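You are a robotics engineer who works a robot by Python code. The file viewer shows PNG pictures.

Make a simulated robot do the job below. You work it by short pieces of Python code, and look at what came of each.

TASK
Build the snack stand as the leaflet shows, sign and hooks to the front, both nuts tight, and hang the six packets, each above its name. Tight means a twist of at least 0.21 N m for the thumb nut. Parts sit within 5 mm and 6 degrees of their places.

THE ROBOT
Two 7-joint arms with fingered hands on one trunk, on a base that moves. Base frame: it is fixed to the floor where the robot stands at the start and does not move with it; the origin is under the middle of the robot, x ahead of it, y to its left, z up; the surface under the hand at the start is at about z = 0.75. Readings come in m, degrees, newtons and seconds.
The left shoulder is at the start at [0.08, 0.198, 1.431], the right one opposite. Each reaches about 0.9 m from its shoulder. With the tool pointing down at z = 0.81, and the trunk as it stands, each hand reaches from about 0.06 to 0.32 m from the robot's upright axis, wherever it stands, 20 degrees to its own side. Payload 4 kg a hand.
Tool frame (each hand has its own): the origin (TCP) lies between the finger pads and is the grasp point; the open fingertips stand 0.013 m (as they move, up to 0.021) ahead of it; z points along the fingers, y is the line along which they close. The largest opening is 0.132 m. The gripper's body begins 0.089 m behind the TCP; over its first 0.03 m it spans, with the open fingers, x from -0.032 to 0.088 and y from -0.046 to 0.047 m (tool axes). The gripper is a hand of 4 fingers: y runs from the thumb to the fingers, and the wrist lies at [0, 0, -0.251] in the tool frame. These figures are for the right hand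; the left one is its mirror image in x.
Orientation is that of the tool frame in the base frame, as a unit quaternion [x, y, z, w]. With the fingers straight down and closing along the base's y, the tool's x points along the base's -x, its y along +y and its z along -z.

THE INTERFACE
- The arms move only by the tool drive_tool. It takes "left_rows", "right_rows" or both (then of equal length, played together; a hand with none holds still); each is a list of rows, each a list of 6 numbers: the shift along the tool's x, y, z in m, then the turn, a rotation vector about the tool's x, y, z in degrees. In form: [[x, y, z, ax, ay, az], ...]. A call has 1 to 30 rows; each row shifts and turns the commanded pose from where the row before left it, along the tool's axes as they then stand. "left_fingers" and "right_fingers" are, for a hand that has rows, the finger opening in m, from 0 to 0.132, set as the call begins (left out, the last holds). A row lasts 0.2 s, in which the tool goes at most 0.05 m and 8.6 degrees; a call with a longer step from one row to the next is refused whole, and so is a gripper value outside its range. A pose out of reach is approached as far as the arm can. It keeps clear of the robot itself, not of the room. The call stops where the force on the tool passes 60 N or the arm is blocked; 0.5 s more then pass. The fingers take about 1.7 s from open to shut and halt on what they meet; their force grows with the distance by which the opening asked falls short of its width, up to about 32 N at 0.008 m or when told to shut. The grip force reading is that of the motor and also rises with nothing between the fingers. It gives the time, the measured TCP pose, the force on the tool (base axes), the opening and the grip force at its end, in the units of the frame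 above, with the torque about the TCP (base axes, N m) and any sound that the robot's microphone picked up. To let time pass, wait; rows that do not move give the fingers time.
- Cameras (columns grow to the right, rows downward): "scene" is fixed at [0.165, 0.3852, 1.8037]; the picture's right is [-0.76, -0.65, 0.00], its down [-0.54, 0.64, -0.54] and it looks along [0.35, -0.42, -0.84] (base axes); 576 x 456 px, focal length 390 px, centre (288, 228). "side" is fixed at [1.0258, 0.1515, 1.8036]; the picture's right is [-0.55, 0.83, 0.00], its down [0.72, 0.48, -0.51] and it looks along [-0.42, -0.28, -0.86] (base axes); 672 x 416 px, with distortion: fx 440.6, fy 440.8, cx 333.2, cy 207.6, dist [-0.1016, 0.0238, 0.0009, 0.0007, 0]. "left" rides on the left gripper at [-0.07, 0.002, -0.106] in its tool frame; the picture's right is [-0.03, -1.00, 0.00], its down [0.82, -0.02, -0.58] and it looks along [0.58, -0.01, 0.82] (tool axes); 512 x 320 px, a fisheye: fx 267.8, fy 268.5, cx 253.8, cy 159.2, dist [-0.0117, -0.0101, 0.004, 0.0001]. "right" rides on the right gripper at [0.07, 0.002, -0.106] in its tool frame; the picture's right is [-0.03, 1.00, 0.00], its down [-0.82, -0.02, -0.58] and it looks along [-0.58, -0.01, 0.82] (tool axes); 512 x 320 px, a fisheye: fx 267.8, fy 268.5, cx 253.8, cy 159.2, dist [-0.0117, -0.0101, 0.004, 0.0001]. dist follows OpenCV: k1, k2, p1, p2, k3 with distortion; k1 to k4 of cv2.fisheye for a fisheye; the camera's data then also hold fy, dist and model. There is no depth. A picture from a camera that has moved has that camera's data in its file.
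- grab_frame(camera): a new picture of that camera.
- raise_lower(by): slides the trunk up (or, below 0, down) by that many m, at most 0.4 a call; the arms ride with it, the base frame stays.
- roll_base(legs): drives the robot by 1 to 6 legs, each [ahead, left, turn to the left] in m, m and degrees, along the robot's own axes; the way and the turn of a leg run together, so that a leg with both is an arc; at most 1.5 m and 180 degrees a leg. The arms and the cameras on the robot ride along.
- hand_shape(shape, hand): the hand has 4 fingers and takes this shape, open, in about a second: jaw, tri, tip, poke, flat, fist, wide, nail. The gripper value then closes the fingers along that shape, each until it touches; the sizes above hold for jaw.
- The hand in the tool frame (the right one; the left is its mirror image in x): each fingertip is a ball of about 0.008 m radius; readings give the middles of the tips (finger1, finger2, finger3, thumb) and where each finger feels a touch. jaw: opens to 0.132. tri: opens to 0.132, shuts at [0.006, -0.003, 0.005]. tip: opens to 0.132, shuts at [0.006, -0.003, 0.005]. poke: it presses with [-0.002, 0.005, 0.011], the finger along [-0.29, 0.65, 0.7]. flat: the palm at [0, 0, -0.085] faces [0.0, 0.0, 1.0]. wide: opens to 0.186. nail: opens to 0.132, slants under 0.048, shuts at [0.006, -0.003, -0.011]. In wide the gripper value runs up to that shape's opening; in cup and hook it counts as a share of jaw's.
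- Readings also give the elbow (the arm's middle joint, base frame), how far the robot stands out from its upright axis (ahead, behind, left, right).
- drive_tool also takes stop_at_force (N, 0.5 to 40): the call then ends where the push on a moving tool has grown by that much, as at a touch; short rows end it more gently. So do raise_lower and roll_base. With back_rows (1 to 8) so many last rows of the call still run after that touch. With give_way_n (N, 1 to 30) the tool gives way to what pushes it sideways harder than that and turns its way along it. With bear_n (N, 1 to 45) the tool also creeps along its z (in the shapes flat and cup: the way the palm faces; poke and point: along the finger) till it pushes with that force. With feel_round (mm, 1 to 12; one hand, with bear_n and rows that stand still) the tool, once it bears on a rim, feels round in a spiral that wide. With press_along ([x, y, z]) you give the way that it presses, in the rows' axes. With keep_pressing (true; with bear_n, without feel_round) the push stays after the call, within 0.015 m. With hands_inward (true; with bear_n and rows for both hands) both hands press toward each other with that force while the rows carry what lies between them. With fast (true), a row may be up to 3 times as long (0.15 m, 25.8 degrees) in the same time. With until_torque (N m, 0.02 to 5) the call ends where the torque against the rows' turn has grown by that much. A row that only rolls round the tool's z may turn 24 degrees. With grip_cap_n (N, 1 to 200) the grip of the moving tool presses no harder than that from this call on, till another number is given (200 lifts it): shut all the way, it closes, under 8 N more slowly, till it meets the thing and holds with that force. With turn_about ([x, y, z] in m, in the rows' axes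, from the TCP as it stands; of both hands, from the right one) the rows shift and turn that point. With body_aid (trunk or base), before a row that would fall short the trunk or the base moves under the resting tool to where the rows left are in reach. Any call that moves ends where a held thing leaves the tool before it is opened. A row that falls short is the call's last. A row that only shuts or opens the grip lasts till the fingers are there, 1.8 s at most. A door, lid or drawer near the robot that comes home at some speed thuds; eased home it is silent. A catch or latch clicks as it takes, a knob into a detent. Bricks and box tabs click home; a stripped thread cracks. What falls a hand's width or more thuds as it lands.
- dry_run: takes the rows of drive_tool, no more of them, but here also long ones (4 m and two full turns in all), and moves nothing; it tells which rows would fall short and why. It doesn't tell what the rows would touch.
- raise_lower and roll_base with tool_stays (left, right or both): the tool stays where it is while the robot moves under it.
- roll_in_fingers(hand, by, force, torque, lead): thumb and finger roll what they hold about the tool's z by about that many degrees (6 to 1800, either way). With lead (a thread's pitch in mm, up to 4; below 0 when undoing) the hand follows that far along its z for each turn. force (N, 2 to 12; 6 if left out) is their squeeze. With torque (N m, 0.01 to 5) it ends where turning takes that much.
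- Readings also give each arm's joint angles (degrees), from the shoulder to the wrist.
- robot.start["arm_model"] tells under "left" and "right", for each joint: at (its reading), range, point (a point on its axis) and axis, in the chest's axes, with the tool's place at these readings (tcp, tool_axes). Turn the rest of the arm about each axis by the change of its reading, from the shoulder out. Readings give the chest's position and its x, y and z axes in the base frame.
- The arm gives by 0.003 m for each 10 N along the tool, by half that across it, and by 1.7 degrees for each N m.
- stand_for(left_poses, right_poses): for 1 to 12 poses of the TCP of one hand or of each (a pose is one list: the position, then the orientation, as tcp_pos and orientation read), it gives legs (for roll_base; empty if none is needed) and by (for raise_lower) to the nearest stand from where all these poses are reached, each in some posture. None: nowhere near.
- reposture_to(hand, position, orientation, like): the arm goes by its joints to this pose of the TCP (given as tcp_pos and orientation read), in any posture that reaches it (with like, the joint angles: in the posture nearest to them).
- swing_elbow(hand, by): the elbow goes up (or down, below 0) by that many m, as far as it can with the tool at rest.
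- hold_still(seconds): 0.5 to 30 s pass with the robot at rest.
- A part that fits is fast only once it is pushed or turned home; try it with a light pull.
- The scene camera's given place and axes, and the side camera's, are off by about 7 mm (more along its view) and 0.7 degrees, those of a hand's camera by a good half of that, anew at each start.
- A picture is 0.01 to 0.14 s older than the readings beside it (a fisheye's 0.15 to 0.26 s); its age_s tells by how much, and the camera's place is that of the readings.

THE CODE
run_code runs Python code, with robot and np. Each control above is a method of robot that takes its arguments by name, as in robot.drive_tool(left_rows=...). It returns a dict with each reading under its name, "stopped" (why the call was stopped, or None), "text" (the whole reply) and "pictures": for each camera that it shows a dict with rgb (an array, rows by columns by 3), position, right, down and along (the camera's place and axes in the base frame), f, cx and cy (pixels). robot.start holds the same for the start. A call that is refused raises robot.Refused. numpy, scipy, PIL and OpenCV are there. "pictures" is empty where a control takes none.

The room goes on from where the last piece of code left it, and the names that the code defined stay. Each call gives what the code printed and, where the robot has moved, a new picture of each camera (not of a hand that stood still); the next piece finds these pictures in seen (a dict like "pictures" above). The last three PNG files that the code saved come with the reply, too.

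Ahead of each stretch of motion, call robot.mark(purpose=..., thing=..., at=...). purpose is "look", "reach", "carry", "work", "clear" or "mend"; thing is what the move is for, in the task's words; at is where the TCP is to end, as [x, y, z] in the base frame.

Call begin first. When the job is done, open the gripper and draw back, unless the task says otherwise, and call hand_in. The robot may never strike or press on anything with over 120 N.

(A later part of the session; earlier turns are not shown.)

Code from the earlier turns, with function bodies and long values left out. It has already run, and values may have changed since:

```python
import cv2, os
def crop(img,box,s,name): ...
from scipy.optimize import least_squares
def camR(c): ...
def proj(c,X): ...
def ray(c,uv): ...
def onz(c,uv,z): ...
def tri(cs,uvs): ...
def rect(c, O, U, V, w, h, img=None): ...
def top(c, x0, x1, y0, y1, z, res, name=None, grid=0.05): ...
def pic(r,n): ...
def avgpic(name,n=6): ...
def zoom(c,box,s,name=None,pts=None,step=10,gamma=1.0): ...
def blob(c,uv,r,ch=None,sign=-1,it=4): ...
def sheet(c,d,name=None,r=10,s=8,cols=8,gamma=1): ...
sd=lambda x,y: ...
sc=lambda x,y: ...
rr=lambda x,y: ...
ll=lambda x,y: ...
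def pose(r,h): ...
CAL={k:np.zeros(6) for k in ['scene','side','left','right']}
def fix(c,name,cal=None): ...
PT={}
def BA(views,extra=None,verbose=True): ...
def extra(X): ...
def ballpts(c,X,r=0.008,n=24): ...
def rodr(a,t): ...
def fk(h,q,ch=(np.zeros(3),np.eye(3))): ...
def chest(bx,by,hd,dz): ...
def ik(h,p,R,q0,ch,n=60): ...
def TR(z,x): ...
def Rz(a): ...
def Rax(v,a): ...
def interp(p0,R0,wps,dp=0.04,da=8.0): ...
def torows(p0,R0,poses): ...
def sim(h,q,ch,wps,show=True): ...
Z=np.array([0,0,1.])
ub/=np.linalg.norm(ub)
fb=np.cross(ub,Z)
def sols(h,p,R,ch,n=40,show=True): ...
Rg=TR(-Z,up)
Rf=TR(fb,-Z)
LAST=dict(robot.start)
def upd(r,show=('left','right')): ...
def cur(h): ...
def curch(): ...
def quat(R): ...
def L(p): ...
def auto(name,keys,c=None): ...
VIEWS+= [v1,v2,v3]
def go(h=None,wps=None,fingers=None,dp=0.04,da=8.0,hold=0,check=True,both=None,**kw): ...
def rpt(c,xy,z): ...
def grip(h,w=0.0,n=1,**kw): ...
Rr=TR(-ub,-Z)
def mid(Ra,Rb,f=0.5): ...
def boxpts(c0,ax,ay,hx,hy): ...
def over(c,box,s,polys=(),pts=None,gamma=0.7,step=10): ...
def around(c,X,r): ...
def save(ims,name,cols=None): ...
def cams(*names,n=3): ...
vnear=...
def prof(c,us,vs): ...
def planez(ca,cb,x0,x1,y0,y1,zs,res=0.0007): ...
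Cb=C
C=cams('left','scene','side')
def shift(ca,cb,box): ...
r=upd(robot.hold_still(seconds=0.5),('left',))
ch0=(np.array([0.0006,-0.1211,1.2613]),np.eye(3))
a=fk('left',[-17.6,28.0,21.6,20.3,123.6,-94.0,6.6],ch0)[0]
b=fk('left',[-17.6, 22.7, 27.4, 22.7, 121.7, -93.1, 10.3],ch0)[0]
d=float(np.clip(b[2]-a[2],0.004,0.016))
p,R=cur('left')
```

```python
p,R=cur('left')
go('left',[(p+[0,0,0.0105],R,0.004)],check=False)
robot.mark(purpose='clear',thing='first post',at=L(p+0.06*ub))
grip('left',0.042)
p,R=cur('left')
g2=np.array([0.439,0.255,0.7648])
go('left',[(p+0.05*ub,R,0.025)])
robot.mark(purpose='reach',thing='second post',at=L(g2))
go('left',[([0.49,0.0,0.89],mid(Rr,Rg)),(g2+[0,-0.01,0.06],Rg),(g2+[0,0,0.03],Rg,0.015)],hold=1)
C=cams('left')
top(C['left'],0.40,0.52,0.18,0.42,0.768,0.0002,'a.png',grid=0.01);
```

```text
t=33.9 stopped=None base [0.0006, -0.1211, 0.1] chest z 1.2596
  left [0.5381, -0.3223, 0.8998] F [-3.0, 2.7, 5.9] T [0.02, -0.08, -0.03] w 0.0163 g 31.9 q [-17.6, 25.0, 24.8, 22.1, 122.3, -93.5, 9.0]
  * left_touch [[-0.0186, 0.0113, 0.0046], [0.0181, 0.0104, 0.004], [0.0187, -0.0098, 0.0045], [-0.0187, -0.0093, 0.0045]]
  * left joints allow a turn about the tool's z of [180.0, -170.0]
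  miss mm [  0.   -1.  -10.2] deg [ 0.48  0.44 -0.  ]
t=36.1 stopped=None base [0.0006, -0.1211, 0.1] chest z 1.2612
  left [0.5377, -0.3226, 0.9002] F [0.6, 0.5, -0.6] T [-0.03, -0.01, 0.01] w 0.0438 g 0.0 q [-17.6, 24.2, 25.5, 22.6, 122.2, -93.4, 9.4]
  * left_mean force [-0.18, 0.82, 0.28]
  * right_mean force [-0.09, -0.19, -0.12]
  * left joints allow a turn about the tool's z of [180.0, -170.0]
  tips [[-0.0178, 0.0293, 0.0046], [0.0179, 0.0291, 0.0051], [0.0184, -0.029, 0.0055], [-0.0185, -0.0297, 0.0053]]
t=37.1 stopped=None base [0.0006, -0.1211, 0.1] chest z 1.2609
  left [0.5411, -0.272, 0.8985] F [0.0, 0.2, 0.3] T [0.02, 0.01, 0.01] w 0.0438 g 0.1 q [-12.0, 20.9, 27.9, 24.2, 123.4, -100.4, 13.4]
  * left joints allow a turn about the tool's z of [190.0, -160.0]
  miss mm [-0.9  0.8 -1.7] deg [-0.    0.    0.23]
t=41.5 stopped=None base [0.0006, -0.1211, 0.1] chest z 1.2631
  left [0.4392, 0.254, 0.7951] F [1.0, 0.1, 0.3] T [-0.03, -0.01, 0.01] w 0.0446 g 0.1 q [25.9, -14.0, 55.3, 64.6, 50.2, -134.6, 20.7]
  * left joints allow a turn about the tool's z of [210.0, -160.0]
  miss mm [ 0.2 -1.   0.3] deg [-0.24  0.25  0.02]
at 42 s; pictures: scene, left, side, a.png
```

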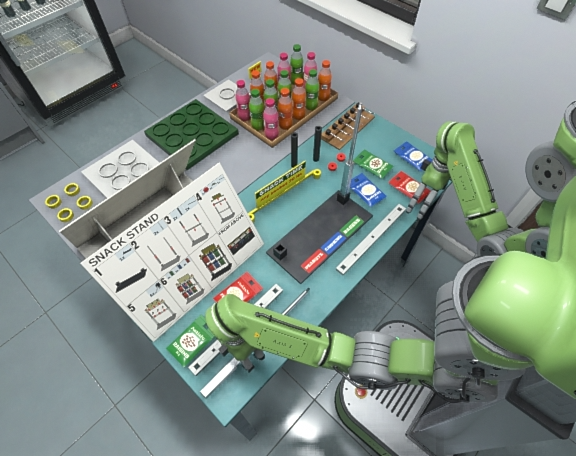

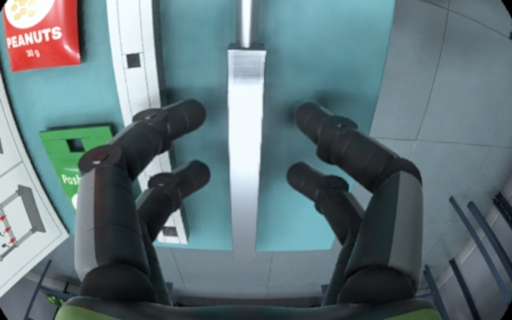

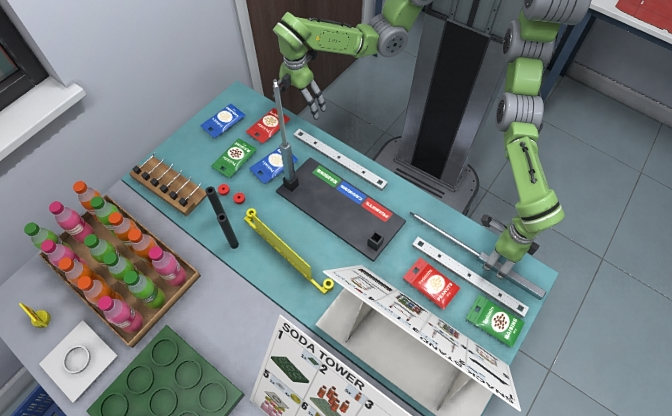

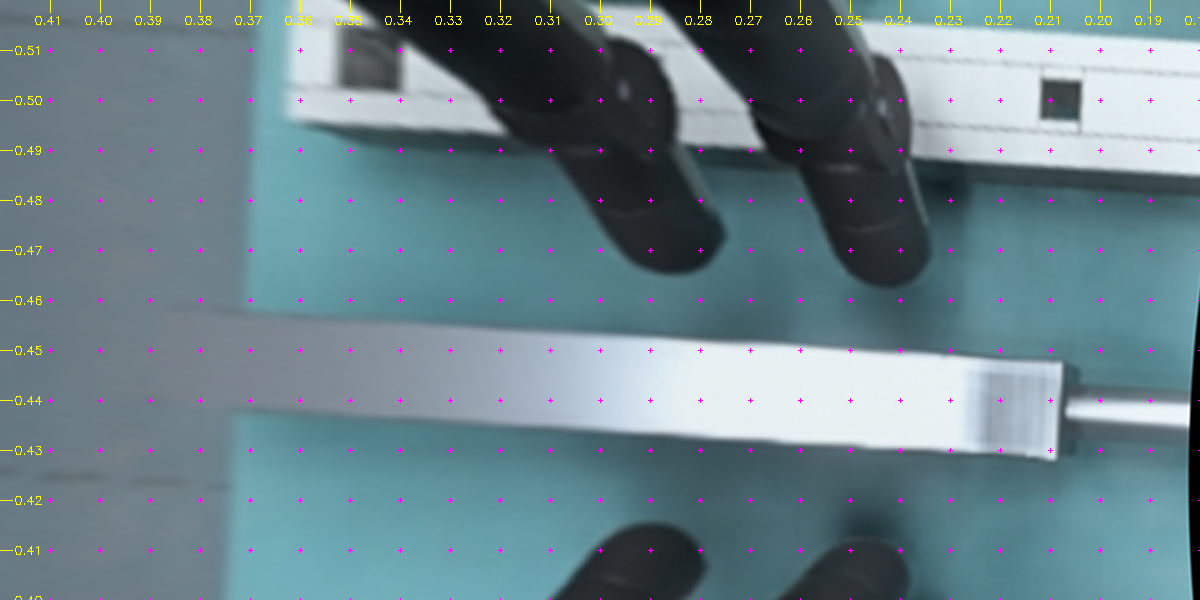

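```python
g2=np.array([0.4405,0.255,0.7648])
go('left',[(g2,Rg)],dp=0.012)
grip('left')
held2=np.array([0.135,0.0008,0.0045])
tgt=PT['K1']+[0,0,0.014]-Rf@held2
W=[(g2+[0,0,0.02],Rg,0.01),(g2+[0.003,-0.005,0.07],Rg,0.025),([0.50,0.13,0.94],Rz(15)@mid(Rg,Rf)),(tgt+[-0.005,0.02,0.025],Rf),(tgt,Rf,0.015)]
Q=sim('left',LAST['left_joint angles'],curch(),W); print(np.round(Q[::2]).astype(int))
```

```text
t=42.5 stopped=None base [0.0006, -0.1211, 0.1] chest z 1.2608
  left [0.441, 0.2554, 0.7644] F [-0.3, -0.4, 2.2] T [0.01, 0.02, -0.01] w 0.0442 g 0.0 q [25.9, -11.8, 48.9, 65.6, 46.1, -128.6, 16.8]
  * left_touch [[-0.0193, 0.0278, 0.0138], None, [0.017, -0.0283, 0.014], None]
  * left joints allow a turn about the tool's z of [190.0, -160.0]
  miss mm [ 0.5  0.4 -0.4] deg [ 0.08 -0.08  0.02]
t=44.2 stopped=None base [0.0006, -0.1211, 0.1] chest z 1.2607
  left [0.441, 0.2556, 0.7641] F [-0.7, 0.6, 1.8] T [-0.08, 0.07, -0.02] w 0.0159 g 31.8 q [25.8, -11.8, 48.9, 65.6, 46.1, -128.6, 16.8]
  * left_mean force [-0.23, -0.08, 2.88]
  * left_touch [[-0.0177, 0.0102, 0.0049], [0.0178, 0.01, 0.0054], [0.0178, -0.01, 0.0053], [-0.0175, -0.0106, 0.0054]]
  * right_mean force [-0.17, 0.0, 0.2]
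  * left joints allow a turn about the tool's z of [190.0, -160.0]
  tips [[-0.0175, 0.0152, 0.0051], [0.0181, 0.0154, 0.0051], [0.0179, -0.0151, 0.0053], [-0.0181, -0.0148, 0.0052]]
[0.44  0.255 0.785] [  26  -13   53   65   49 -133   20] err 0.000 elbow [0.17 0.12 0.99]
[0.444 0.25  0.835] [  25  -15   63   63   57 -144   28] err 0.000 elbow [0.17 0.12 1.01]
[0.5  0.13 0.94] [ 23 -44  64  98  57 -94  58] err 0.000 elbow [0.06 0.07 1.  ]
[ 0.55  -0.016  0.974] [-19 -33  27 107 -46 -20 145] err 0.000 elbow [0.01 0.1  0.95]
[ 0.555 -0.036  0.949] [-23 -26  18 107 -59 -23 159] err 0.000 elbow [0.02 0.1  0.94]
[[  26  -12   50   66   47 -130   18]
 [  26  -13   53   65   49 -133   20]
 [  25  -14   59   64   54 -140   26]
 [  26  -18   66   65   61 -142   33]
 [  27  -25   70   70   65 -135   41]
 [  28  -31   70   78   67 -125   47]
 [  27  -38   68   88   64 -111   52]
 [  23  -44   64   98   57  -94   58]
 [  16  -47   56  104   50  -71   59]
 [   4  -48   49  106   37  -44   64]
 [ -11  -47   47  100   -8  -18  103]
 [ -20  -31   24  107  -51  -21  150]
 [ -23  -26   18  107  -59  -23  159]]
at 44 s; pictures: scene, left, side
```

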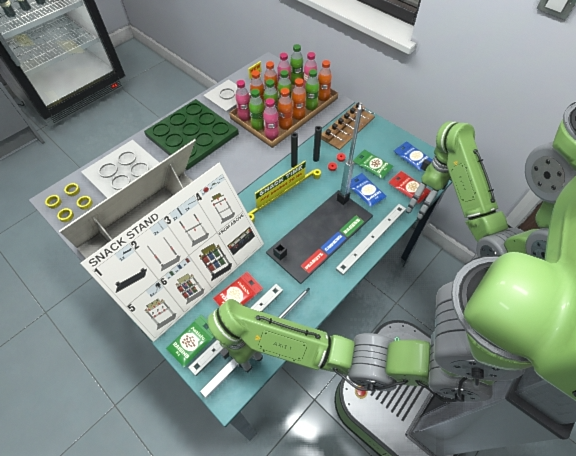

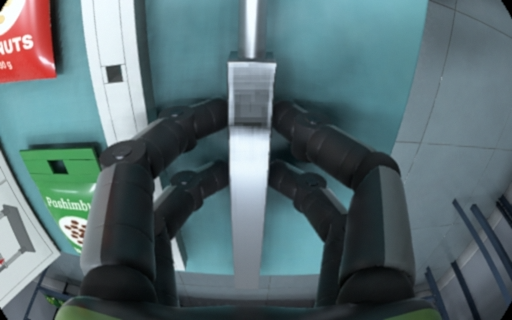

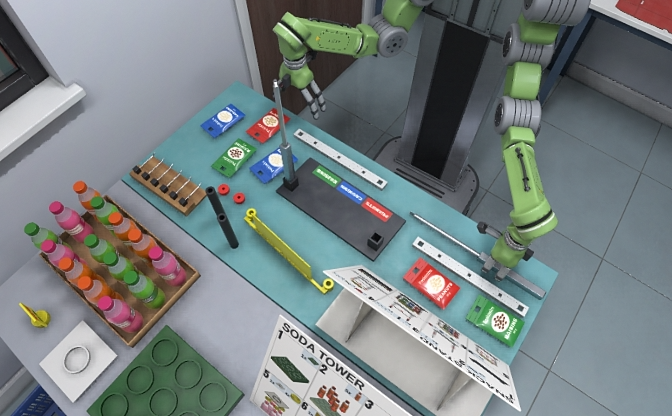

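```python
def dry(h,wps,dp=0.05,da=8.5):
    p0,R0=cur(h); ps=interp(p0,R0,wps,dp,da)
    if len(ps)>30: ps=[(np.array(w[0],float),w[1]) for w in wps]
    return robot.dry_run(**{h+'_rows':torows(p0,R0,ps)})['text']
Wf=W+[(tgt-[0,0,0.06],Rf),(tgt-[0,0,0.05]-0.04*fb,Rf)]
print(dry('left',Wf)); sim('left',LAST['left_joint angles'],curch(),Wf)
t2=PT['K1']+[0,0,0.014]-Rr@held2
Wr=[(g2+[0,0,0.02],Rg,0.01),(g2+[0.003,-0.005,0.07],Rg,0.025),([0.49,0.11,0.93],mid(Rg,Rr)),(t2+[-0.005,0.01,0.02],Rr),(t2,Rr,0.015),(t2-[0,0,0.06],Rr),(t2-[0,0,0.04]+0.03*ub,Rr)]
print(dry('left',Wr)); sim('left',LAST['left_joint angles'],curch(),Wr);
```

```text
left hand would fall short: row 27, 28 (row 27: joint 7 at its end (1 is at the shoulder); short by 0.022 m and 0.0 degrees; another posture of the arm reaches the last pose; with body_aid the robot looks for a place from which the rows are in reach)
left fingertips at the last pose, as now bent (base frame): [[0.521, -0.017, 0.918], [0.521, -0.017, 0.882], [0.518, -0.047, 0.882], [0.518, -0.047, 0.918]]
[0.44  0.255 0.785] [  26  -13   53   65   49 -133   20] err 0.000 elbow [0.17 0.12 0.99]
[0.444 0.25  0.835] [  25  -15   63   63   57 -144   28] err 0.000 elbow [0.17 0.12 1.01]
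[0.5  0.13 0.94] [ 23 -44  64  98  57 -94  58] err 0.000 elbow [0.06 0.07 1.  ]
[ 0.55  -0.016  0.974] [-19 -33  27 107 -46 -20 145] err 0.000 elbow [0.01 0.1  0.95]
[ 0.555 -0.036  0.949] [-23 -26  18 107 -59 -23 159] err 0.000 elbow [0.02 0.1  0.94]
[ 0.555 -0.036  0.889] [-22 -10 -13 115 -73 -19 172] err 0.009 elbow [0.02 0.1  0.93]
[ 0.515 -0.032  0.899] [-25 -13 -19 125 -71 -23 172] err 0.012 elbow [-0.01  0.12  0.94]
every row is in reach
left fingertips at the last pose, as now bent (base frame): [[0.575, -0.007, 0.928], [0.576, -0.007, 0.892], [0.546, -0.004, 0.891], [0.546, -0.004, 0.927]]
[0.44  0.255 0.785] [  26  -13   53   65   49 -133   20] err 0.000 elbow [0.17 0.12 0.99]
[0.444 0.25  0.835] [  25  -15   63   63   57 -144   28] err 0.000 elbow [0.17 0.12 1.01]
[0.49 0.11 0.93] [  26   -2   85   13  109 -156   49] err 0.000 elbow [0.23 0.15 1.11]
[ 0.554 -0.021  0.969] [  17   23   49    2  141 -144   40] err 0.000 elbow [0.3  0.15 1.09]
[ 0.559 -0.031  0.949] [  15   26   42    4  138 -141   35] err 0.000 elbow [0.31 0.15 1.08]
[ 0.559 -0.031  0.889] [  15   42   11    8  133 -138   23] err 0.000 elbow [0.34 0.15 1.06]
[ 0.562 -0.001  0.909] [  18   43   15    5  135 -144   28] err 0.000 elbow [0.34 0.17 1.08]
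at 44 s; pictures: scene, side
```

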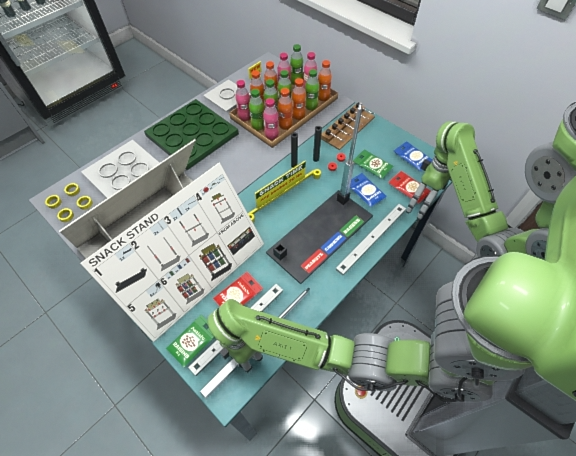

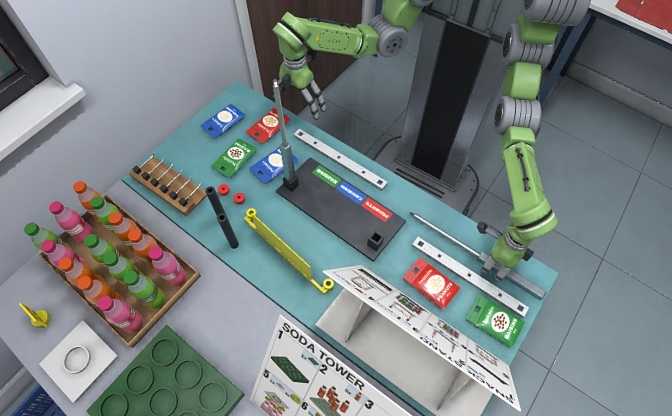

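```python
held2=np.array([0.135,0.0003,0.002])
t2=PT['K1']+[0,0,0.010]-Rr@held2
robot.mark(purpose='carry',thing='second post',at=L(t2-[0,0,0.045]))
go('left',[(g2+[0,0,0.02],Rg,0.01),(g2+[0.003,-0.005,0.07],Rg,0.025),([0.50,0.10,0.925],mid(Rg,Rr)),(t2+[-0.005,0.01,0.025],Rr),(t2,Rr,0.009)],hold=2)
C=cams('left','scene','side')
print(prof(C['left'],(243,250),(280,306)))
g=C['left']['rgb'].astype(float).mean(2)
for v in (262,276,292,300): print(v,[(u,int(g[v-1:v+1,u].mean())) for u in list(range(226,239))+list(range(254,267))])
save([zoom(C['left'],(215,255,275,315),9,gamma=0.5),zoom(C['scene'],around(C['scene'],PT['K1'],15),18,gamma=0.6),zoom(C['side'],around(C['side'],PT['K1'],15),18,gamma=0.6)],'a.png')
```

```text
t=49.2 stopped=None base [0.0006, -0.1211, 0.1] chest z 1.2565
  left [0.5587, -0.0336, 0.9449] F [0.3, 0.1, -2.3] T [-0.01, 0.0, 0.01] w 0.0165 g 32.0 q [15.3, 23.5, 42.4, 7.7, 138.8, -141.2, 37.3]
  * left_mean force [0.23, -0.31, -2.54]
  * left_touch [[-0.0173, 0.01, 0.0044], [0.0183, 0.0093, 0.004], [0.0174, -0.0103, 0.0033], [-0.0188, -0.0101, 0.0035]]
  * right_mean force [-0.12, 0.09, 0.39]
  * left joints allow a turn about the tool's z of [220.0, -130.0]
  miss mm [-0.7 -0.5 -0.1] deg [ 0.   -0.   -0.02]
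[(280, 113), (281, 115), (282, 116), (283, 115), (284, 113), (285, 110), (286, 108), (287, 107), (288, 107), (289, 105), (290, 91), (291, 49), (292, 10), (293, 3), (294, 4), (295, 4), (296, 11), (297, 28), (298, 41), (299, 44), (300, 44), (301, 44), (302, 43), (303, 43), (304, 48), (305, 61)]
262 [(226, 83), (227, 83), (228, 83), (229, 83), (230, 82), (231, 82), (232, 88), (233, 105), (234, 121), (235, 123), (236, 121), (237, 121), (238, 121), (254, 121), (255, 120), (256, 121), (257, 121), (258, 121), (259, 122), (260, 121), (261, 110), (262, 94), (263, 84), (264, 83), (265, 84), (266, 84)]
276 [(226, 80), (227, 78), (228, 71), (229, 64), (230, 61), (231, 58), (232, 51), (233, 59), (234, 97), (235, 116), (236, 119), (237, 118), (238, 118), (254, 117), (255, 117), (256, 118), (257, 118), (258, 118), (259, 117), (260, 108), (261, 89), (262, 84), (263, 88), (264, 89), (265, 89), (266, 91)]
292 [(226, 79), (227, 66), (228, 55), (229, 54), (230, 55), (231, 53), (232, 43), (233, 34), (234, 24), (235, 17), (236, 19), (237, 22), (238, 22), (254, 38), (255, 39), (256, 46), (257, 57), (258, 62), (259, 57), (260, 49), (261, 55), (262, 72), (263, 77), (264, 78), (265, 79), (266, 79)]
300 [(226, 60), (227, 59), (228, 60), (229, 62), (230, 62), (231, 58), (232, 52), (233, 53), (234, 59), (235, 59), (236, 58), (237, 56), (238, 54), (254, 49), (255, 46), (256, 37), (257, 43), (258, 51), (259, 53), (260, 51), (261, 55), (262, 68), (263, 72), (264, 71), (265, 72), (266, 73)]
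at 49 s; pictures: scene, left, side, a.png
```

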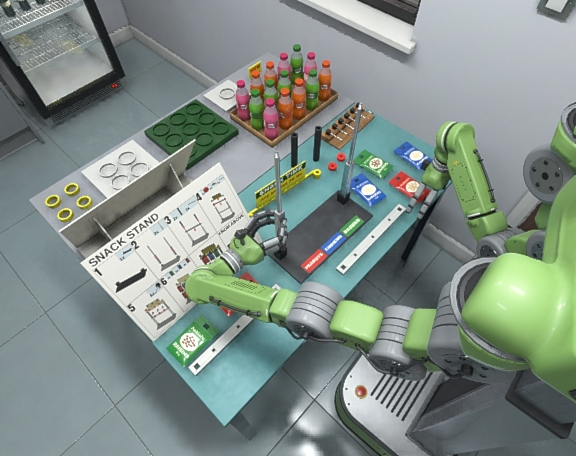

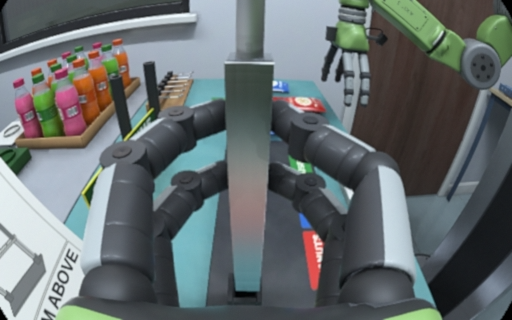

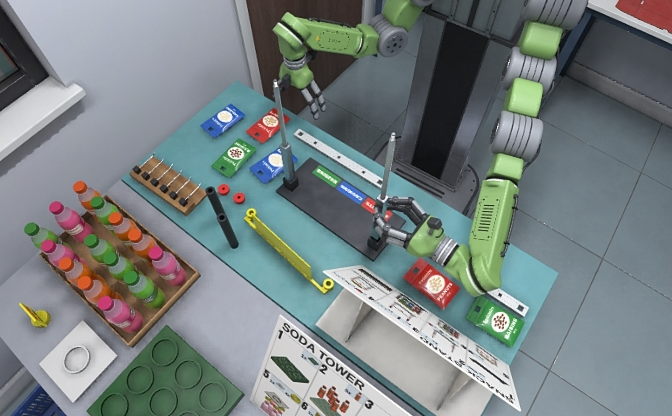

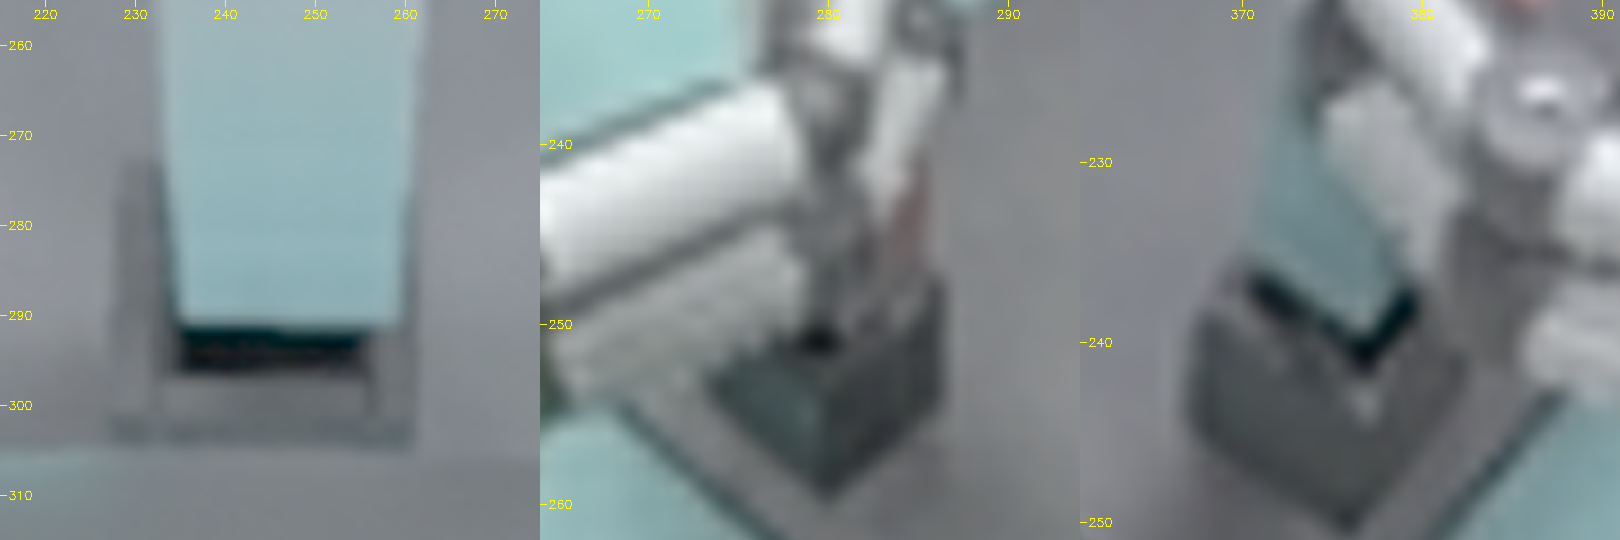

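```python
p,R=cur('left'); q=p+0.0021*fb
r=go('left',[(q-[0,0,0.004],R,0.003),(q-[0,0,0.016],R,0.002),(q-[0,0,0.060],R,0.004)],stop_at_force=12)
```

```text
t=51.2 stopped=stopped in row 8 (left hand): the force on the tool changed by as much as was asked; the commanded pose now lies on the row's line, as far along as the tool got base [0.0007, -0.1211, 0.1] chest z 1.2529
  left [0.5618, -0.032, 0.9389] F [0.4, 1.4, 1.5] T [0.0, 0.08, 0.0] w 0.0167 g 31.9 q [15.2, 25.1, 38.0, 11.0, 139.3, -141.1, 37.9]
  * left_touch [[-0.0179, 0.0102, 0.0047], [0.0182, 0.01, 0.0035], [0.0183, -0.0099, 0.0039], [-0.0185, -0.0094, 0.0034]]
  * left joints allow a turn about the tool's z of [220.0, -130.0]
  * stopped in row 8 (left hand) the force on the tool changed by as much as was asked; the commanded pose now lies on the row's line, as far along as the tool got
  miss mm [ 1.   1.8 54. ] deg [-0.29 -0.04  0.06]
at 51 s; pictures: scene, left, side
```

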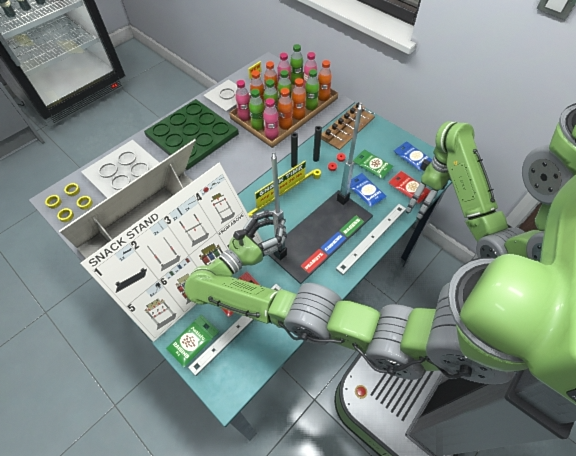

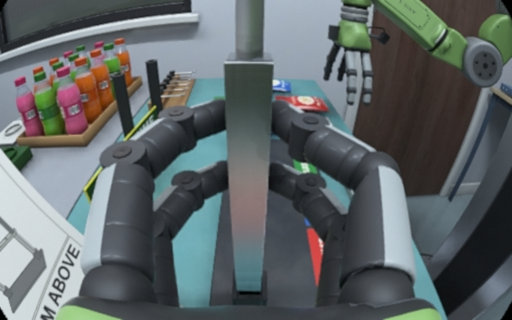

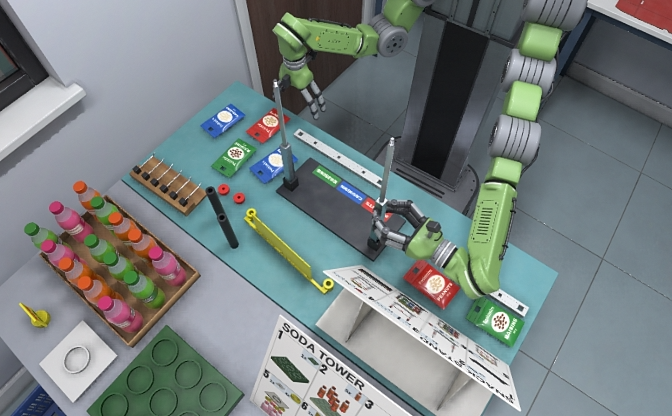

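```python
C=cams('left','scene','side')
print(prof(C['left'],(243,250),(280,306)))
save([zoom(C['left'],(215,255,275,315),9,gamma=0.5),zoom(C['scene'],around(C['scene'],PT['K1'],15),18,gamma=0.6),zoom(C['side'],around(C['side'],PT['K1'],15),18,gamma=0.6)],'a.png')
```

```text
[(280, 100), (281, 103), (282, 106), (283, 104), (284, 100), (285, 97), (286, 94), (287, 92), (288, 92), (289, 89), (290, 74), (291, 34), (292, 2), (293, 3), (294, 20), (295, 37), (296, 41), (297, 40), (298, 39), (299, 37), (300, 36), (301, 36), (302, 36), (303, 37), (304, 43), (305, 57)]
at 51 s; pictures: a.png
```

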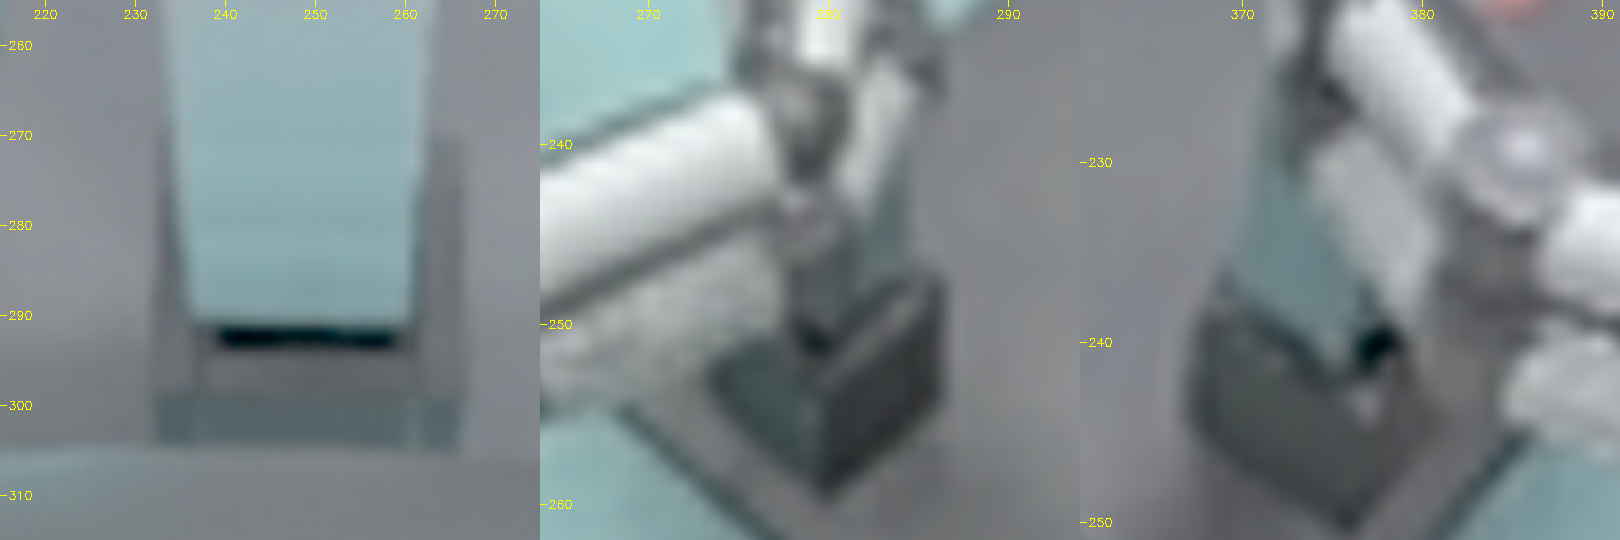

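```python
p,R=cur('left'); q=p+0.0026*ub-0.0006*fb
go('left',[(p+[0,0,0.003],R,0.003),(q+[0,0,0.003],R,0.003)],check=False)
C=cams('left'); save([zoom(C['left'],(215,255,275,315),9,gamma=0.5)],'a.png')
p,R=cur('left')
r=go('left',[(p-[0,0,0.008],R,0.002),(p-[0,0,0.055],R,0.004)],stop_at_force=10)
```

```text
t=52.5 stopped=None base [0.0006, -0.1211, 0.1] chest z 1.251
  left [0.5607, -0.0296, 0.9418] F [-0.1, -0.1, -2.5] T [0.03, 0.01, 0.02] w 0.0167 g 32.1 q [15.6, 23.6, 38.7, 13.5, 140.5, -142.1, 40.1]
  * left_touch [[-0.0182, 0.0097, 0.0041], [0.0176, 0.0091, 0.0042], [0.0177, -0.0105, 0.0034], [-0.018, -0.0099, 0.0036]]
  * left joints allow a turn about the tool's z of [220.0, -130.0]
  miss mm [-0.7 -0.2 -0.1] deg [ 0.05 -0.17 -0.06]
t=56.1 stopped=stopped in row 16 (left hand): the force on the tool changed by as much as was asked; the commanded pose now lies on the row's line, as far along as the tool got base [0.0006, -0.1211, 0.1] chest z 1.2509
  left [0.561, -0.0298, 0.9004] F [-0.4, -0.8, 1.7] T [-0.05, 0.02, 0.03] w 0.0167 g 31.3 q [15.5, 32.3, 24.1, 12.1, 136.3, -140.2, 31.3]
  * left_touch [[-0.0174, 0.0102, 0.0044], [0.0175, 0.0095, 0.0035], [0.0183, -0.0095, 0.0045], [-0.0173, -0.0102, 0.0031]]
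  * left joints allow a turn about the tool's z of [210.0, -140.0]
  * stopped in row 16 (left hand) the force on the tool changed by as much as was asked; the commanded pose now lies on the row's line, as far along as the tool got
  miss mm [ 0.3 -0.2 13.6] deg [ 0.25  0.45 -0.  ]
at 56 s; pictures: scene, left, side, a.png
```

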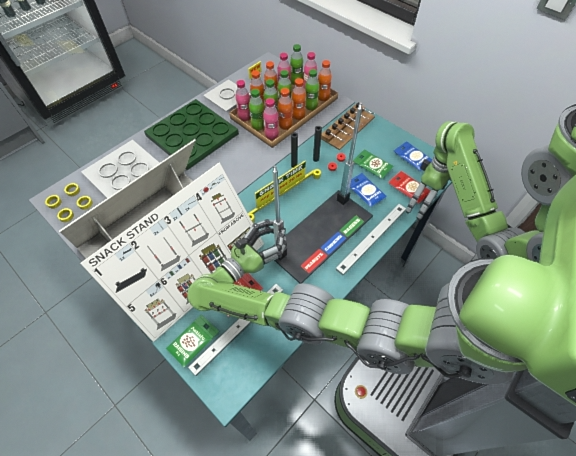

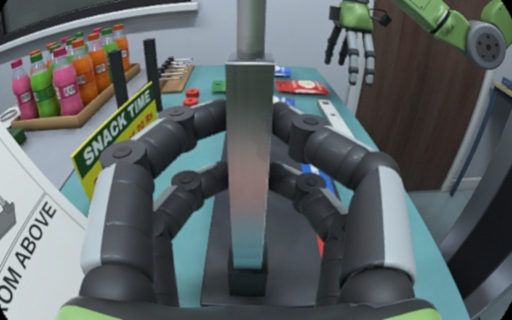

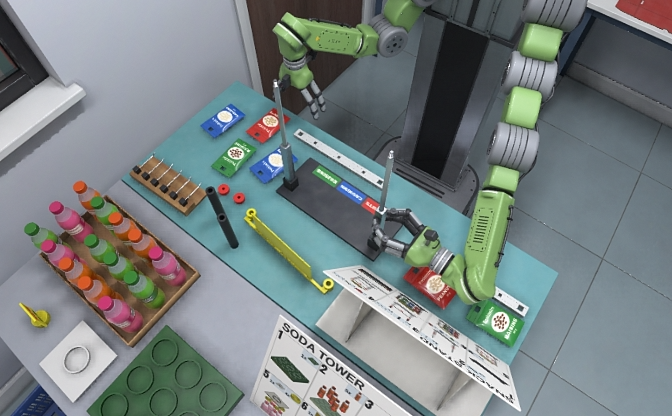

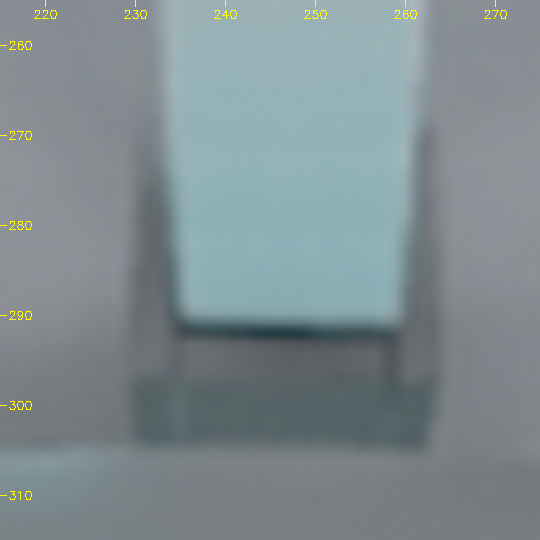

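```python
p,R=cur('left')
robot.mark(purpose='clear',thing='second post',at=L(p+0.03*ub))
grip('left',0.039)
p,R=cur('left')
ua=PT['A1']-PT['A5']; ua[2]=0; ua/=np.linalg.norm(ua); RA=TR(-Z,ua)
gA=np.r_[PT['A3'][:2],0.7642]
W=[(p+0.03*ub+[0,0,0.005],R,0.015),([0.535,0.10,0.875],mid(Rr,RA)),(gA+[0,-0.005,0.06],RA),(gA+[0,0,0.028],RA,0.015)]
sim('left',LAST['left_joint angles'],curch(),W)
robot.mark(purpose='reach',thing='lower bar',at=L(gA))
go('left',W,hold=1)
C=cams('left','scene','side')
top(C['left'],0.46,0.58,0.16,0.40,0.762,0.0002,'a.png',grid=0.01)
T1=PT['K1']+[0,0,0.358]; T2=PT['K2']+[0,0,0.358]
save([over(C[k],around(C[k],T,14),16,pts=T,step=5) for T in (T1,T2) for k in('scene','side')],'b.png',2)
```

```text
t=57.5 stopped=None base [0.0006, -0.1211, 0.1] chest z 1.251
  left [0.5605, -0.0304, 0.8985] F [-0.6, -0.3, 0.1] T [0.0, 0.02, 0.05] w 0.0396 g 0.1 q [15.6, 32.1, 24.2, 12.1, 136.2, -140.3, 31.2]
  * left_mean force [0.12, 0.14, 1.13]
  * right_mean force [0.01, -0.07, 0.17]
  * left joints allow a turn about the tool's z of [210.0, -140.0]
  tips [[-0.0183, 0.0274, 0.0046], [0.0181, 0.0276, 0.0049], [0.0179, -0.0269, 0.0045], [-0.0193, -0.0265, 0.0049]]
[ 0.563 -0.001  0.904] [  18   40   17    9  138 -145   32] err 0.000 elbow [0.33 0.17 1.06]
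[0.535 0.1   0.875] [  23   11   58   27  104 -149   46] err 0.000 elbow [0.27 0.16 1.06]
[0.502 0.204 0.824] [  16   -2   51   63   58 -145   38] err 0.000 elbow [0.22 0.12 1.  ]
[0.502 0.209 0.792] [  17    0   44   65   52 -138   32] err 0.000 elbow [0.21 0.12 0.99]
t=61.5 stopped=None base [0.0006, -0.1211, 0.1] chest z 1.2511
  left [0.5022, 0.2093, 0.7905] F [0.3, -0.2, 0.1] T [0.01, 0.01, 0.04] w 0.0397 g 0.0 q [17.2, -1.7, 46.5, 61.9, 51.3, -136.0, 30.3]
  * left joints allow a turn about the tool's z of [210.0, -150.0]
  miss mm [ 0.3  0.5 -1.7] deg [-0.24  0.09 -0.12]
at 61 s; pictures: scene, left, side, a.png, b.png
```

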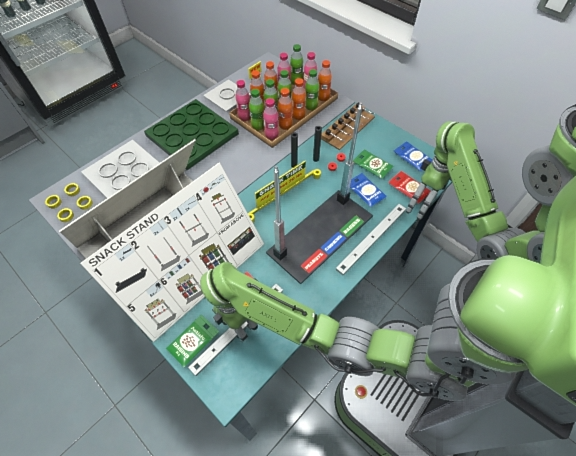

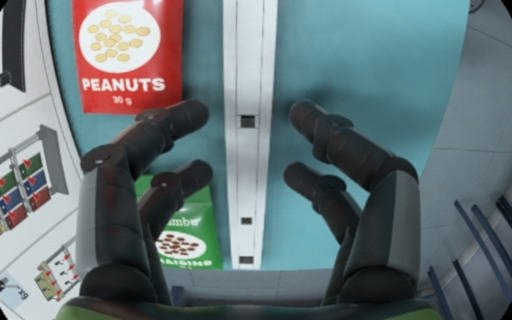

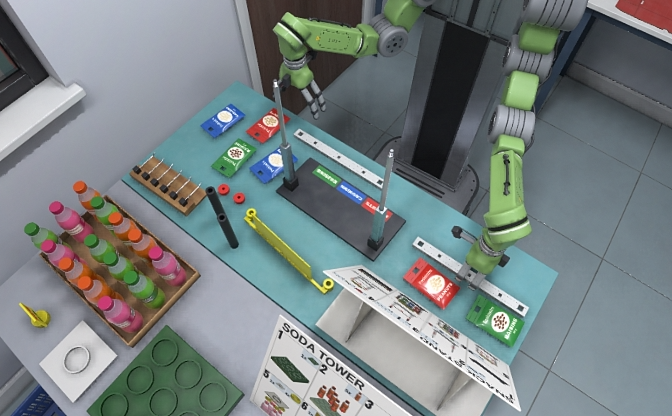

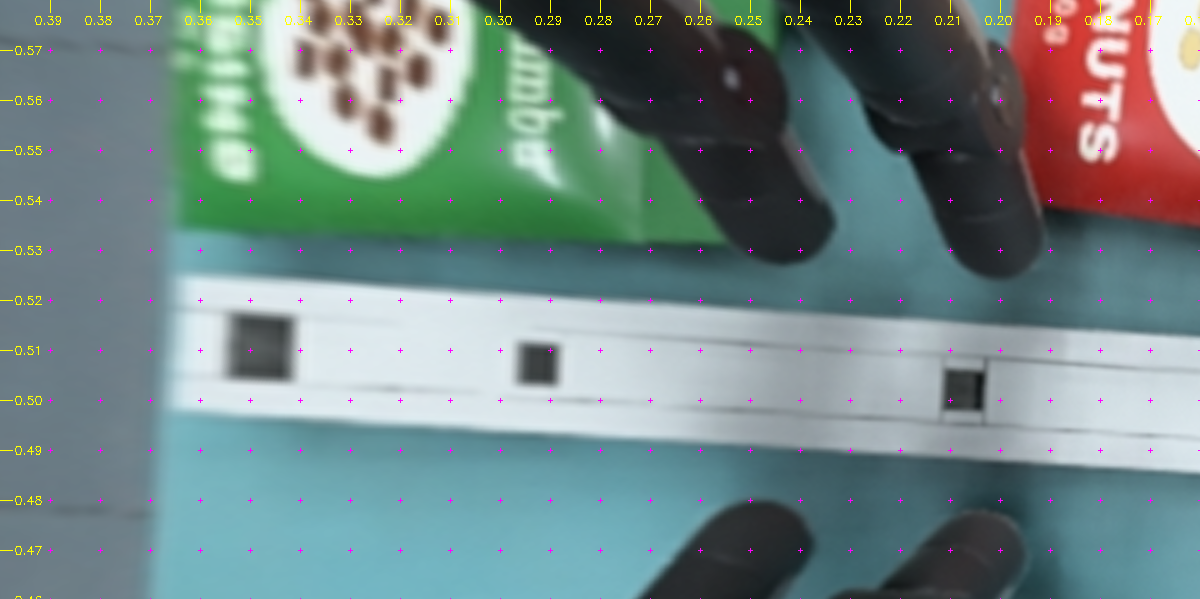

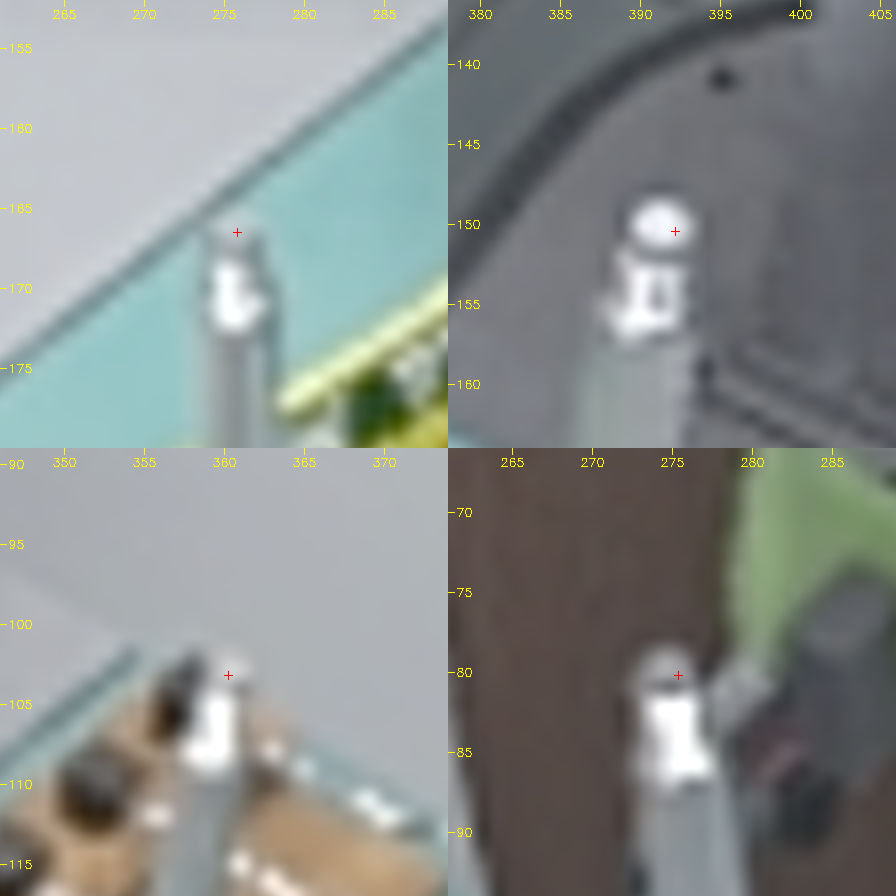

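```python
raw=avgpic('left',3)
vA=dict(name='left',c=raw,ob={'A3':blob(raw,(247.5,121.5),12),'A2':blob(raw,(246.5,221),8),'A1':blob(raw,(246,260),9)},known=[])
print(vA['ob'])
sheet(raw,vA['ob'],'a.png',r=14)
import inspect
def BA(views,extra=None,verbose=True,sv=(0.0009,0.002)):
    names=list(CAL); keys=sorted({k for v in views for k in v['ob']})
    keys=[k for k in keys if sum(k in v['ob'] for v in views)>=2]
    X0=[PT[k] if k in PT else tri([fix(v['c'],v['name']) for v in views if k in v['ob']],[v['ob'][k] for v in views if k in v['ob']])[0] for k in keys]
    nv=len(views)
    x0=np.concatenate([CAL[n] for n in names]+[np.zeros(6*nv)]+X0)
    def unpack(x):
        cal={n:x[6*i:6*i+6] for i,n in enumerate(names)}; dv=x[24:24+6*nv].reshape(nv,6); X=dict(zip(keys,x[24+6*nv:].reshape(-1,3))); return cal,dv,X
    def res(x,rep=False):
        cal,dv,X=unpack(x); r=[]
        for n in names:
            s=(0.005,0.005,0.008,0.009,0.009,0.009) if n in('scene','side') else (0.003,0.003,0.004,0.005,0.005,0.005)
            r.append(cal[n]/s)
        for v,d in zip(views,dv):
            hand=v['name'] in('left','right')
            r.append(d/((sv[0],)*3+(sv[1],)*3 if hand else (1e-5,)*6))
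            c=fix(v['c'],v['name'],{v['name']:cal[v['name']]+d}); ks=[k for k in v['ob'] if k in X]
            if ks:
                e=proj(c,[X[k] for k in ks])-np.array([v['ob'][k] for k in ks]); r.append(e.ravel()/v.get('s',0.3))
                if rep: print(v['name'],'rms %.2f'%np.sqrt((e**2).mean()),{k:np.round(q,1).tolist() for k,q in zip(ks,e) if np.abs(q).max()>0.7},(np.round(d[:3]@camR(c)*1000,1),np.round(np.degrees(d[3:]),2)) if hand else '')
            c=fix(v['c'],v['name'],cal)
            for Xk,uv,s in v['known']:
                e=proj(c,Xk)[0]-uv; r.append(e/s)
                if rep: print('   known',np.round(e,1),end='')
            if rep and v['known']: print()
        if extra: r.append(np.array(extra(X)))
        return np.concatenate(r)
    o=least_squares(res,x0,loss='soft_l1',f_scale=2,x_scale=0.003)
    cal,dv,X=unpack(o.x); CAL.update(cal); PT.update(X)
    if verbose:
        res(o.x,True)
        for n in names: print(n,np.round(cal[n][:3]*1000,1),np.round(np.degrees(cal[n][3:]),2))
    return o
vnear['s']=0.5
VIEWS+=[vA,vnear]
BA(VIEWS,extra)
for k in ['A3','B3','K1','K2','S1','S2','N1','N2']: print(k,np.round(PT[k],4))
```

```text
{'A3': array([247.28547939, 120.7248768 ]), 'A2': array([246.06887696, 220.41827675]), 'A1': array([245.83941545, 259.47945815])}
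side rms 0.14 {} 
   known [-0.4  0. ]   known [0.  0.2]   known [ 0.5 -0.2]   known [0.6 0. ]
scene rms 0.08 {} 
   known [-0.1 -0.6]   known [-0.  -0.7]   known [-0.2 -0.8]   known [-0.3 -0.4]
right rms 0.11 {} (array([-0.5, -0. , -0. ]), array([-0.  , -0.02, -0.  ]))
   known [0.2 1.6]   known [-0.1 -1.3]   known [-0.1  0.1]   known [0.  0.3]
left rms 0.04 {} (array([ 0. , -0.7,  0.3]), array([ 0.  , -0.08, -0.04]))
   known [ 0.8 -0.2]   known [ 0.1 -0.6]   known [-1.1 -0.6]   known [0.6 0.1]
scene rms 0.09 {} 
right rms 0.09 {} (array([-0.5,  0.1, -0.2]), array([0.  , 0.01, 0.01]))
left rms 0.07 {} (array([ 0.2, -0.2, -0.3]), array([-0.05,  0.02, -0.01]))
left rms 0.10 {} (array([0.1, 0.1, 1.8]), array([0.13, 0.  , 0.01]))
left rms 0.33 {} (array([ 1. ,  0.7, -1.3]), array([0.04, 0.06, 0.06]))
scene [-0.5 -0.9  0.8] [ 0.18  0.22 -0.33]
side [-3.  -0.8  1. ] [0.49 0.17 0.01]
left [ 3.2 -2.4 -4.9] [ 0.15 -0.17 -0.04]
right [ 1.6  2.9 -0.7] [ 0.23 -0.03  0.06]
A3 [0.5024 0.2085 0.762 ]
B3 [ 0.3793 -0.2681  0.7621]
K1 [ 0.5597 -0.0357  0.8006]
K2 [ 0.5344 -0.3249  0.8006]
S1 [ 0.7625 -0.3479  0.8987]
S2 [ 0.7214 -0.4216  0.8986]
N1 [ 0.649  -0.4217  0.7665]
N2 [ 0.6518 -0.4773  0.7665]
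at 61 s; pictures: a.png
```

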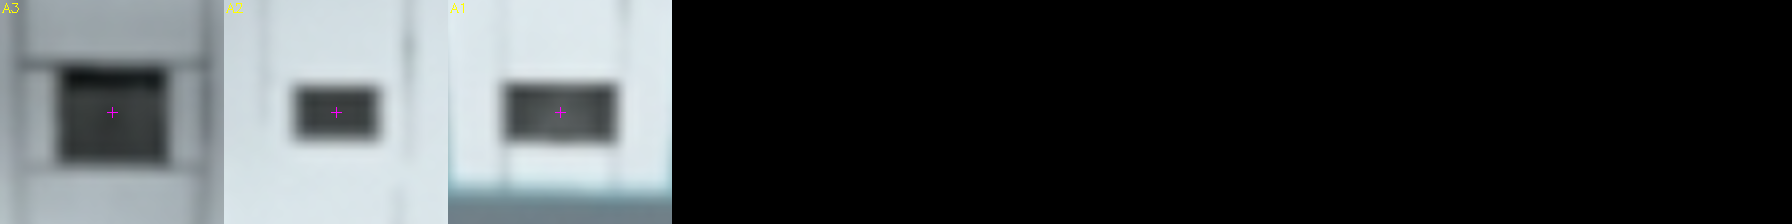

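```python
p,R=cur('left')
go('left',[(np.r_[p[:2]-[0,0.0005],p[2]-0.020],RA,0.01),(np.r_[p[:2]-[0,0.0005],p[2]-0.0285],RA,0.003)],stop_at_force=2.5)
grip('left')
raw=avgpic('left',3)
```

```text
t=63.2 stopped=None base [0.0006, -0.1211, 0.1] chest z 1.2473
  left [0.5047, 0.2091, 0.7654] F [1.4, 0.3, 2.6] T [0.0, -0.04, 0.04] w 0.0397 g 0.0 q [16.9, -0.5, 41.2, 63.5, 47.3, -130.5, 26.8]
  * left_touch [[-0.0205, 0.027, 0.0144], [0.0168, 0.0276, 0.0153], [0.017, -0.027, 0.0142], None]
  * left joints allow a turn about the tool's z of [200.0, -150.0]
  miss mm [2.5 0.3 3.4] deg [ 0.15 -0.33 -0.12]
t=65.4 stopped=None base [0.0006, -0.1211, 0.1] chest z 1.2472
  left [0.5027, 0.2086, 0.7634] F [0.2, 0.4, -0.9] T [-0.03, -0.01, -0.03] w 0.0253 g 32.2 q [16.9, -0.4, 41.1, 63.4, 47.2, -130.4, 26.7]
  * left_mean force [0.03, -0.09, 1.44]
  * left_touch [[-0.0176, 0.0141, 0.0043], [0.0175, 0.0136, 0.0043], [0.0176, -0.0141, 0.0033], [-0.0195, -0.0137, 0.0037]]
  * right_mean force [-0.15, 0.05, -0.16]
  * left joints allow a turn about the tool's z of [200.0, -150.0]
  tips [[-0.0178, 0.0196, 0.004], [0.0189, 0.0179, 0.0042], [0.0178, -0.019, 0.004], [-0.0187, -0.0182, 0.0043]]
at 65 s; pictures: scene, left, side
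```

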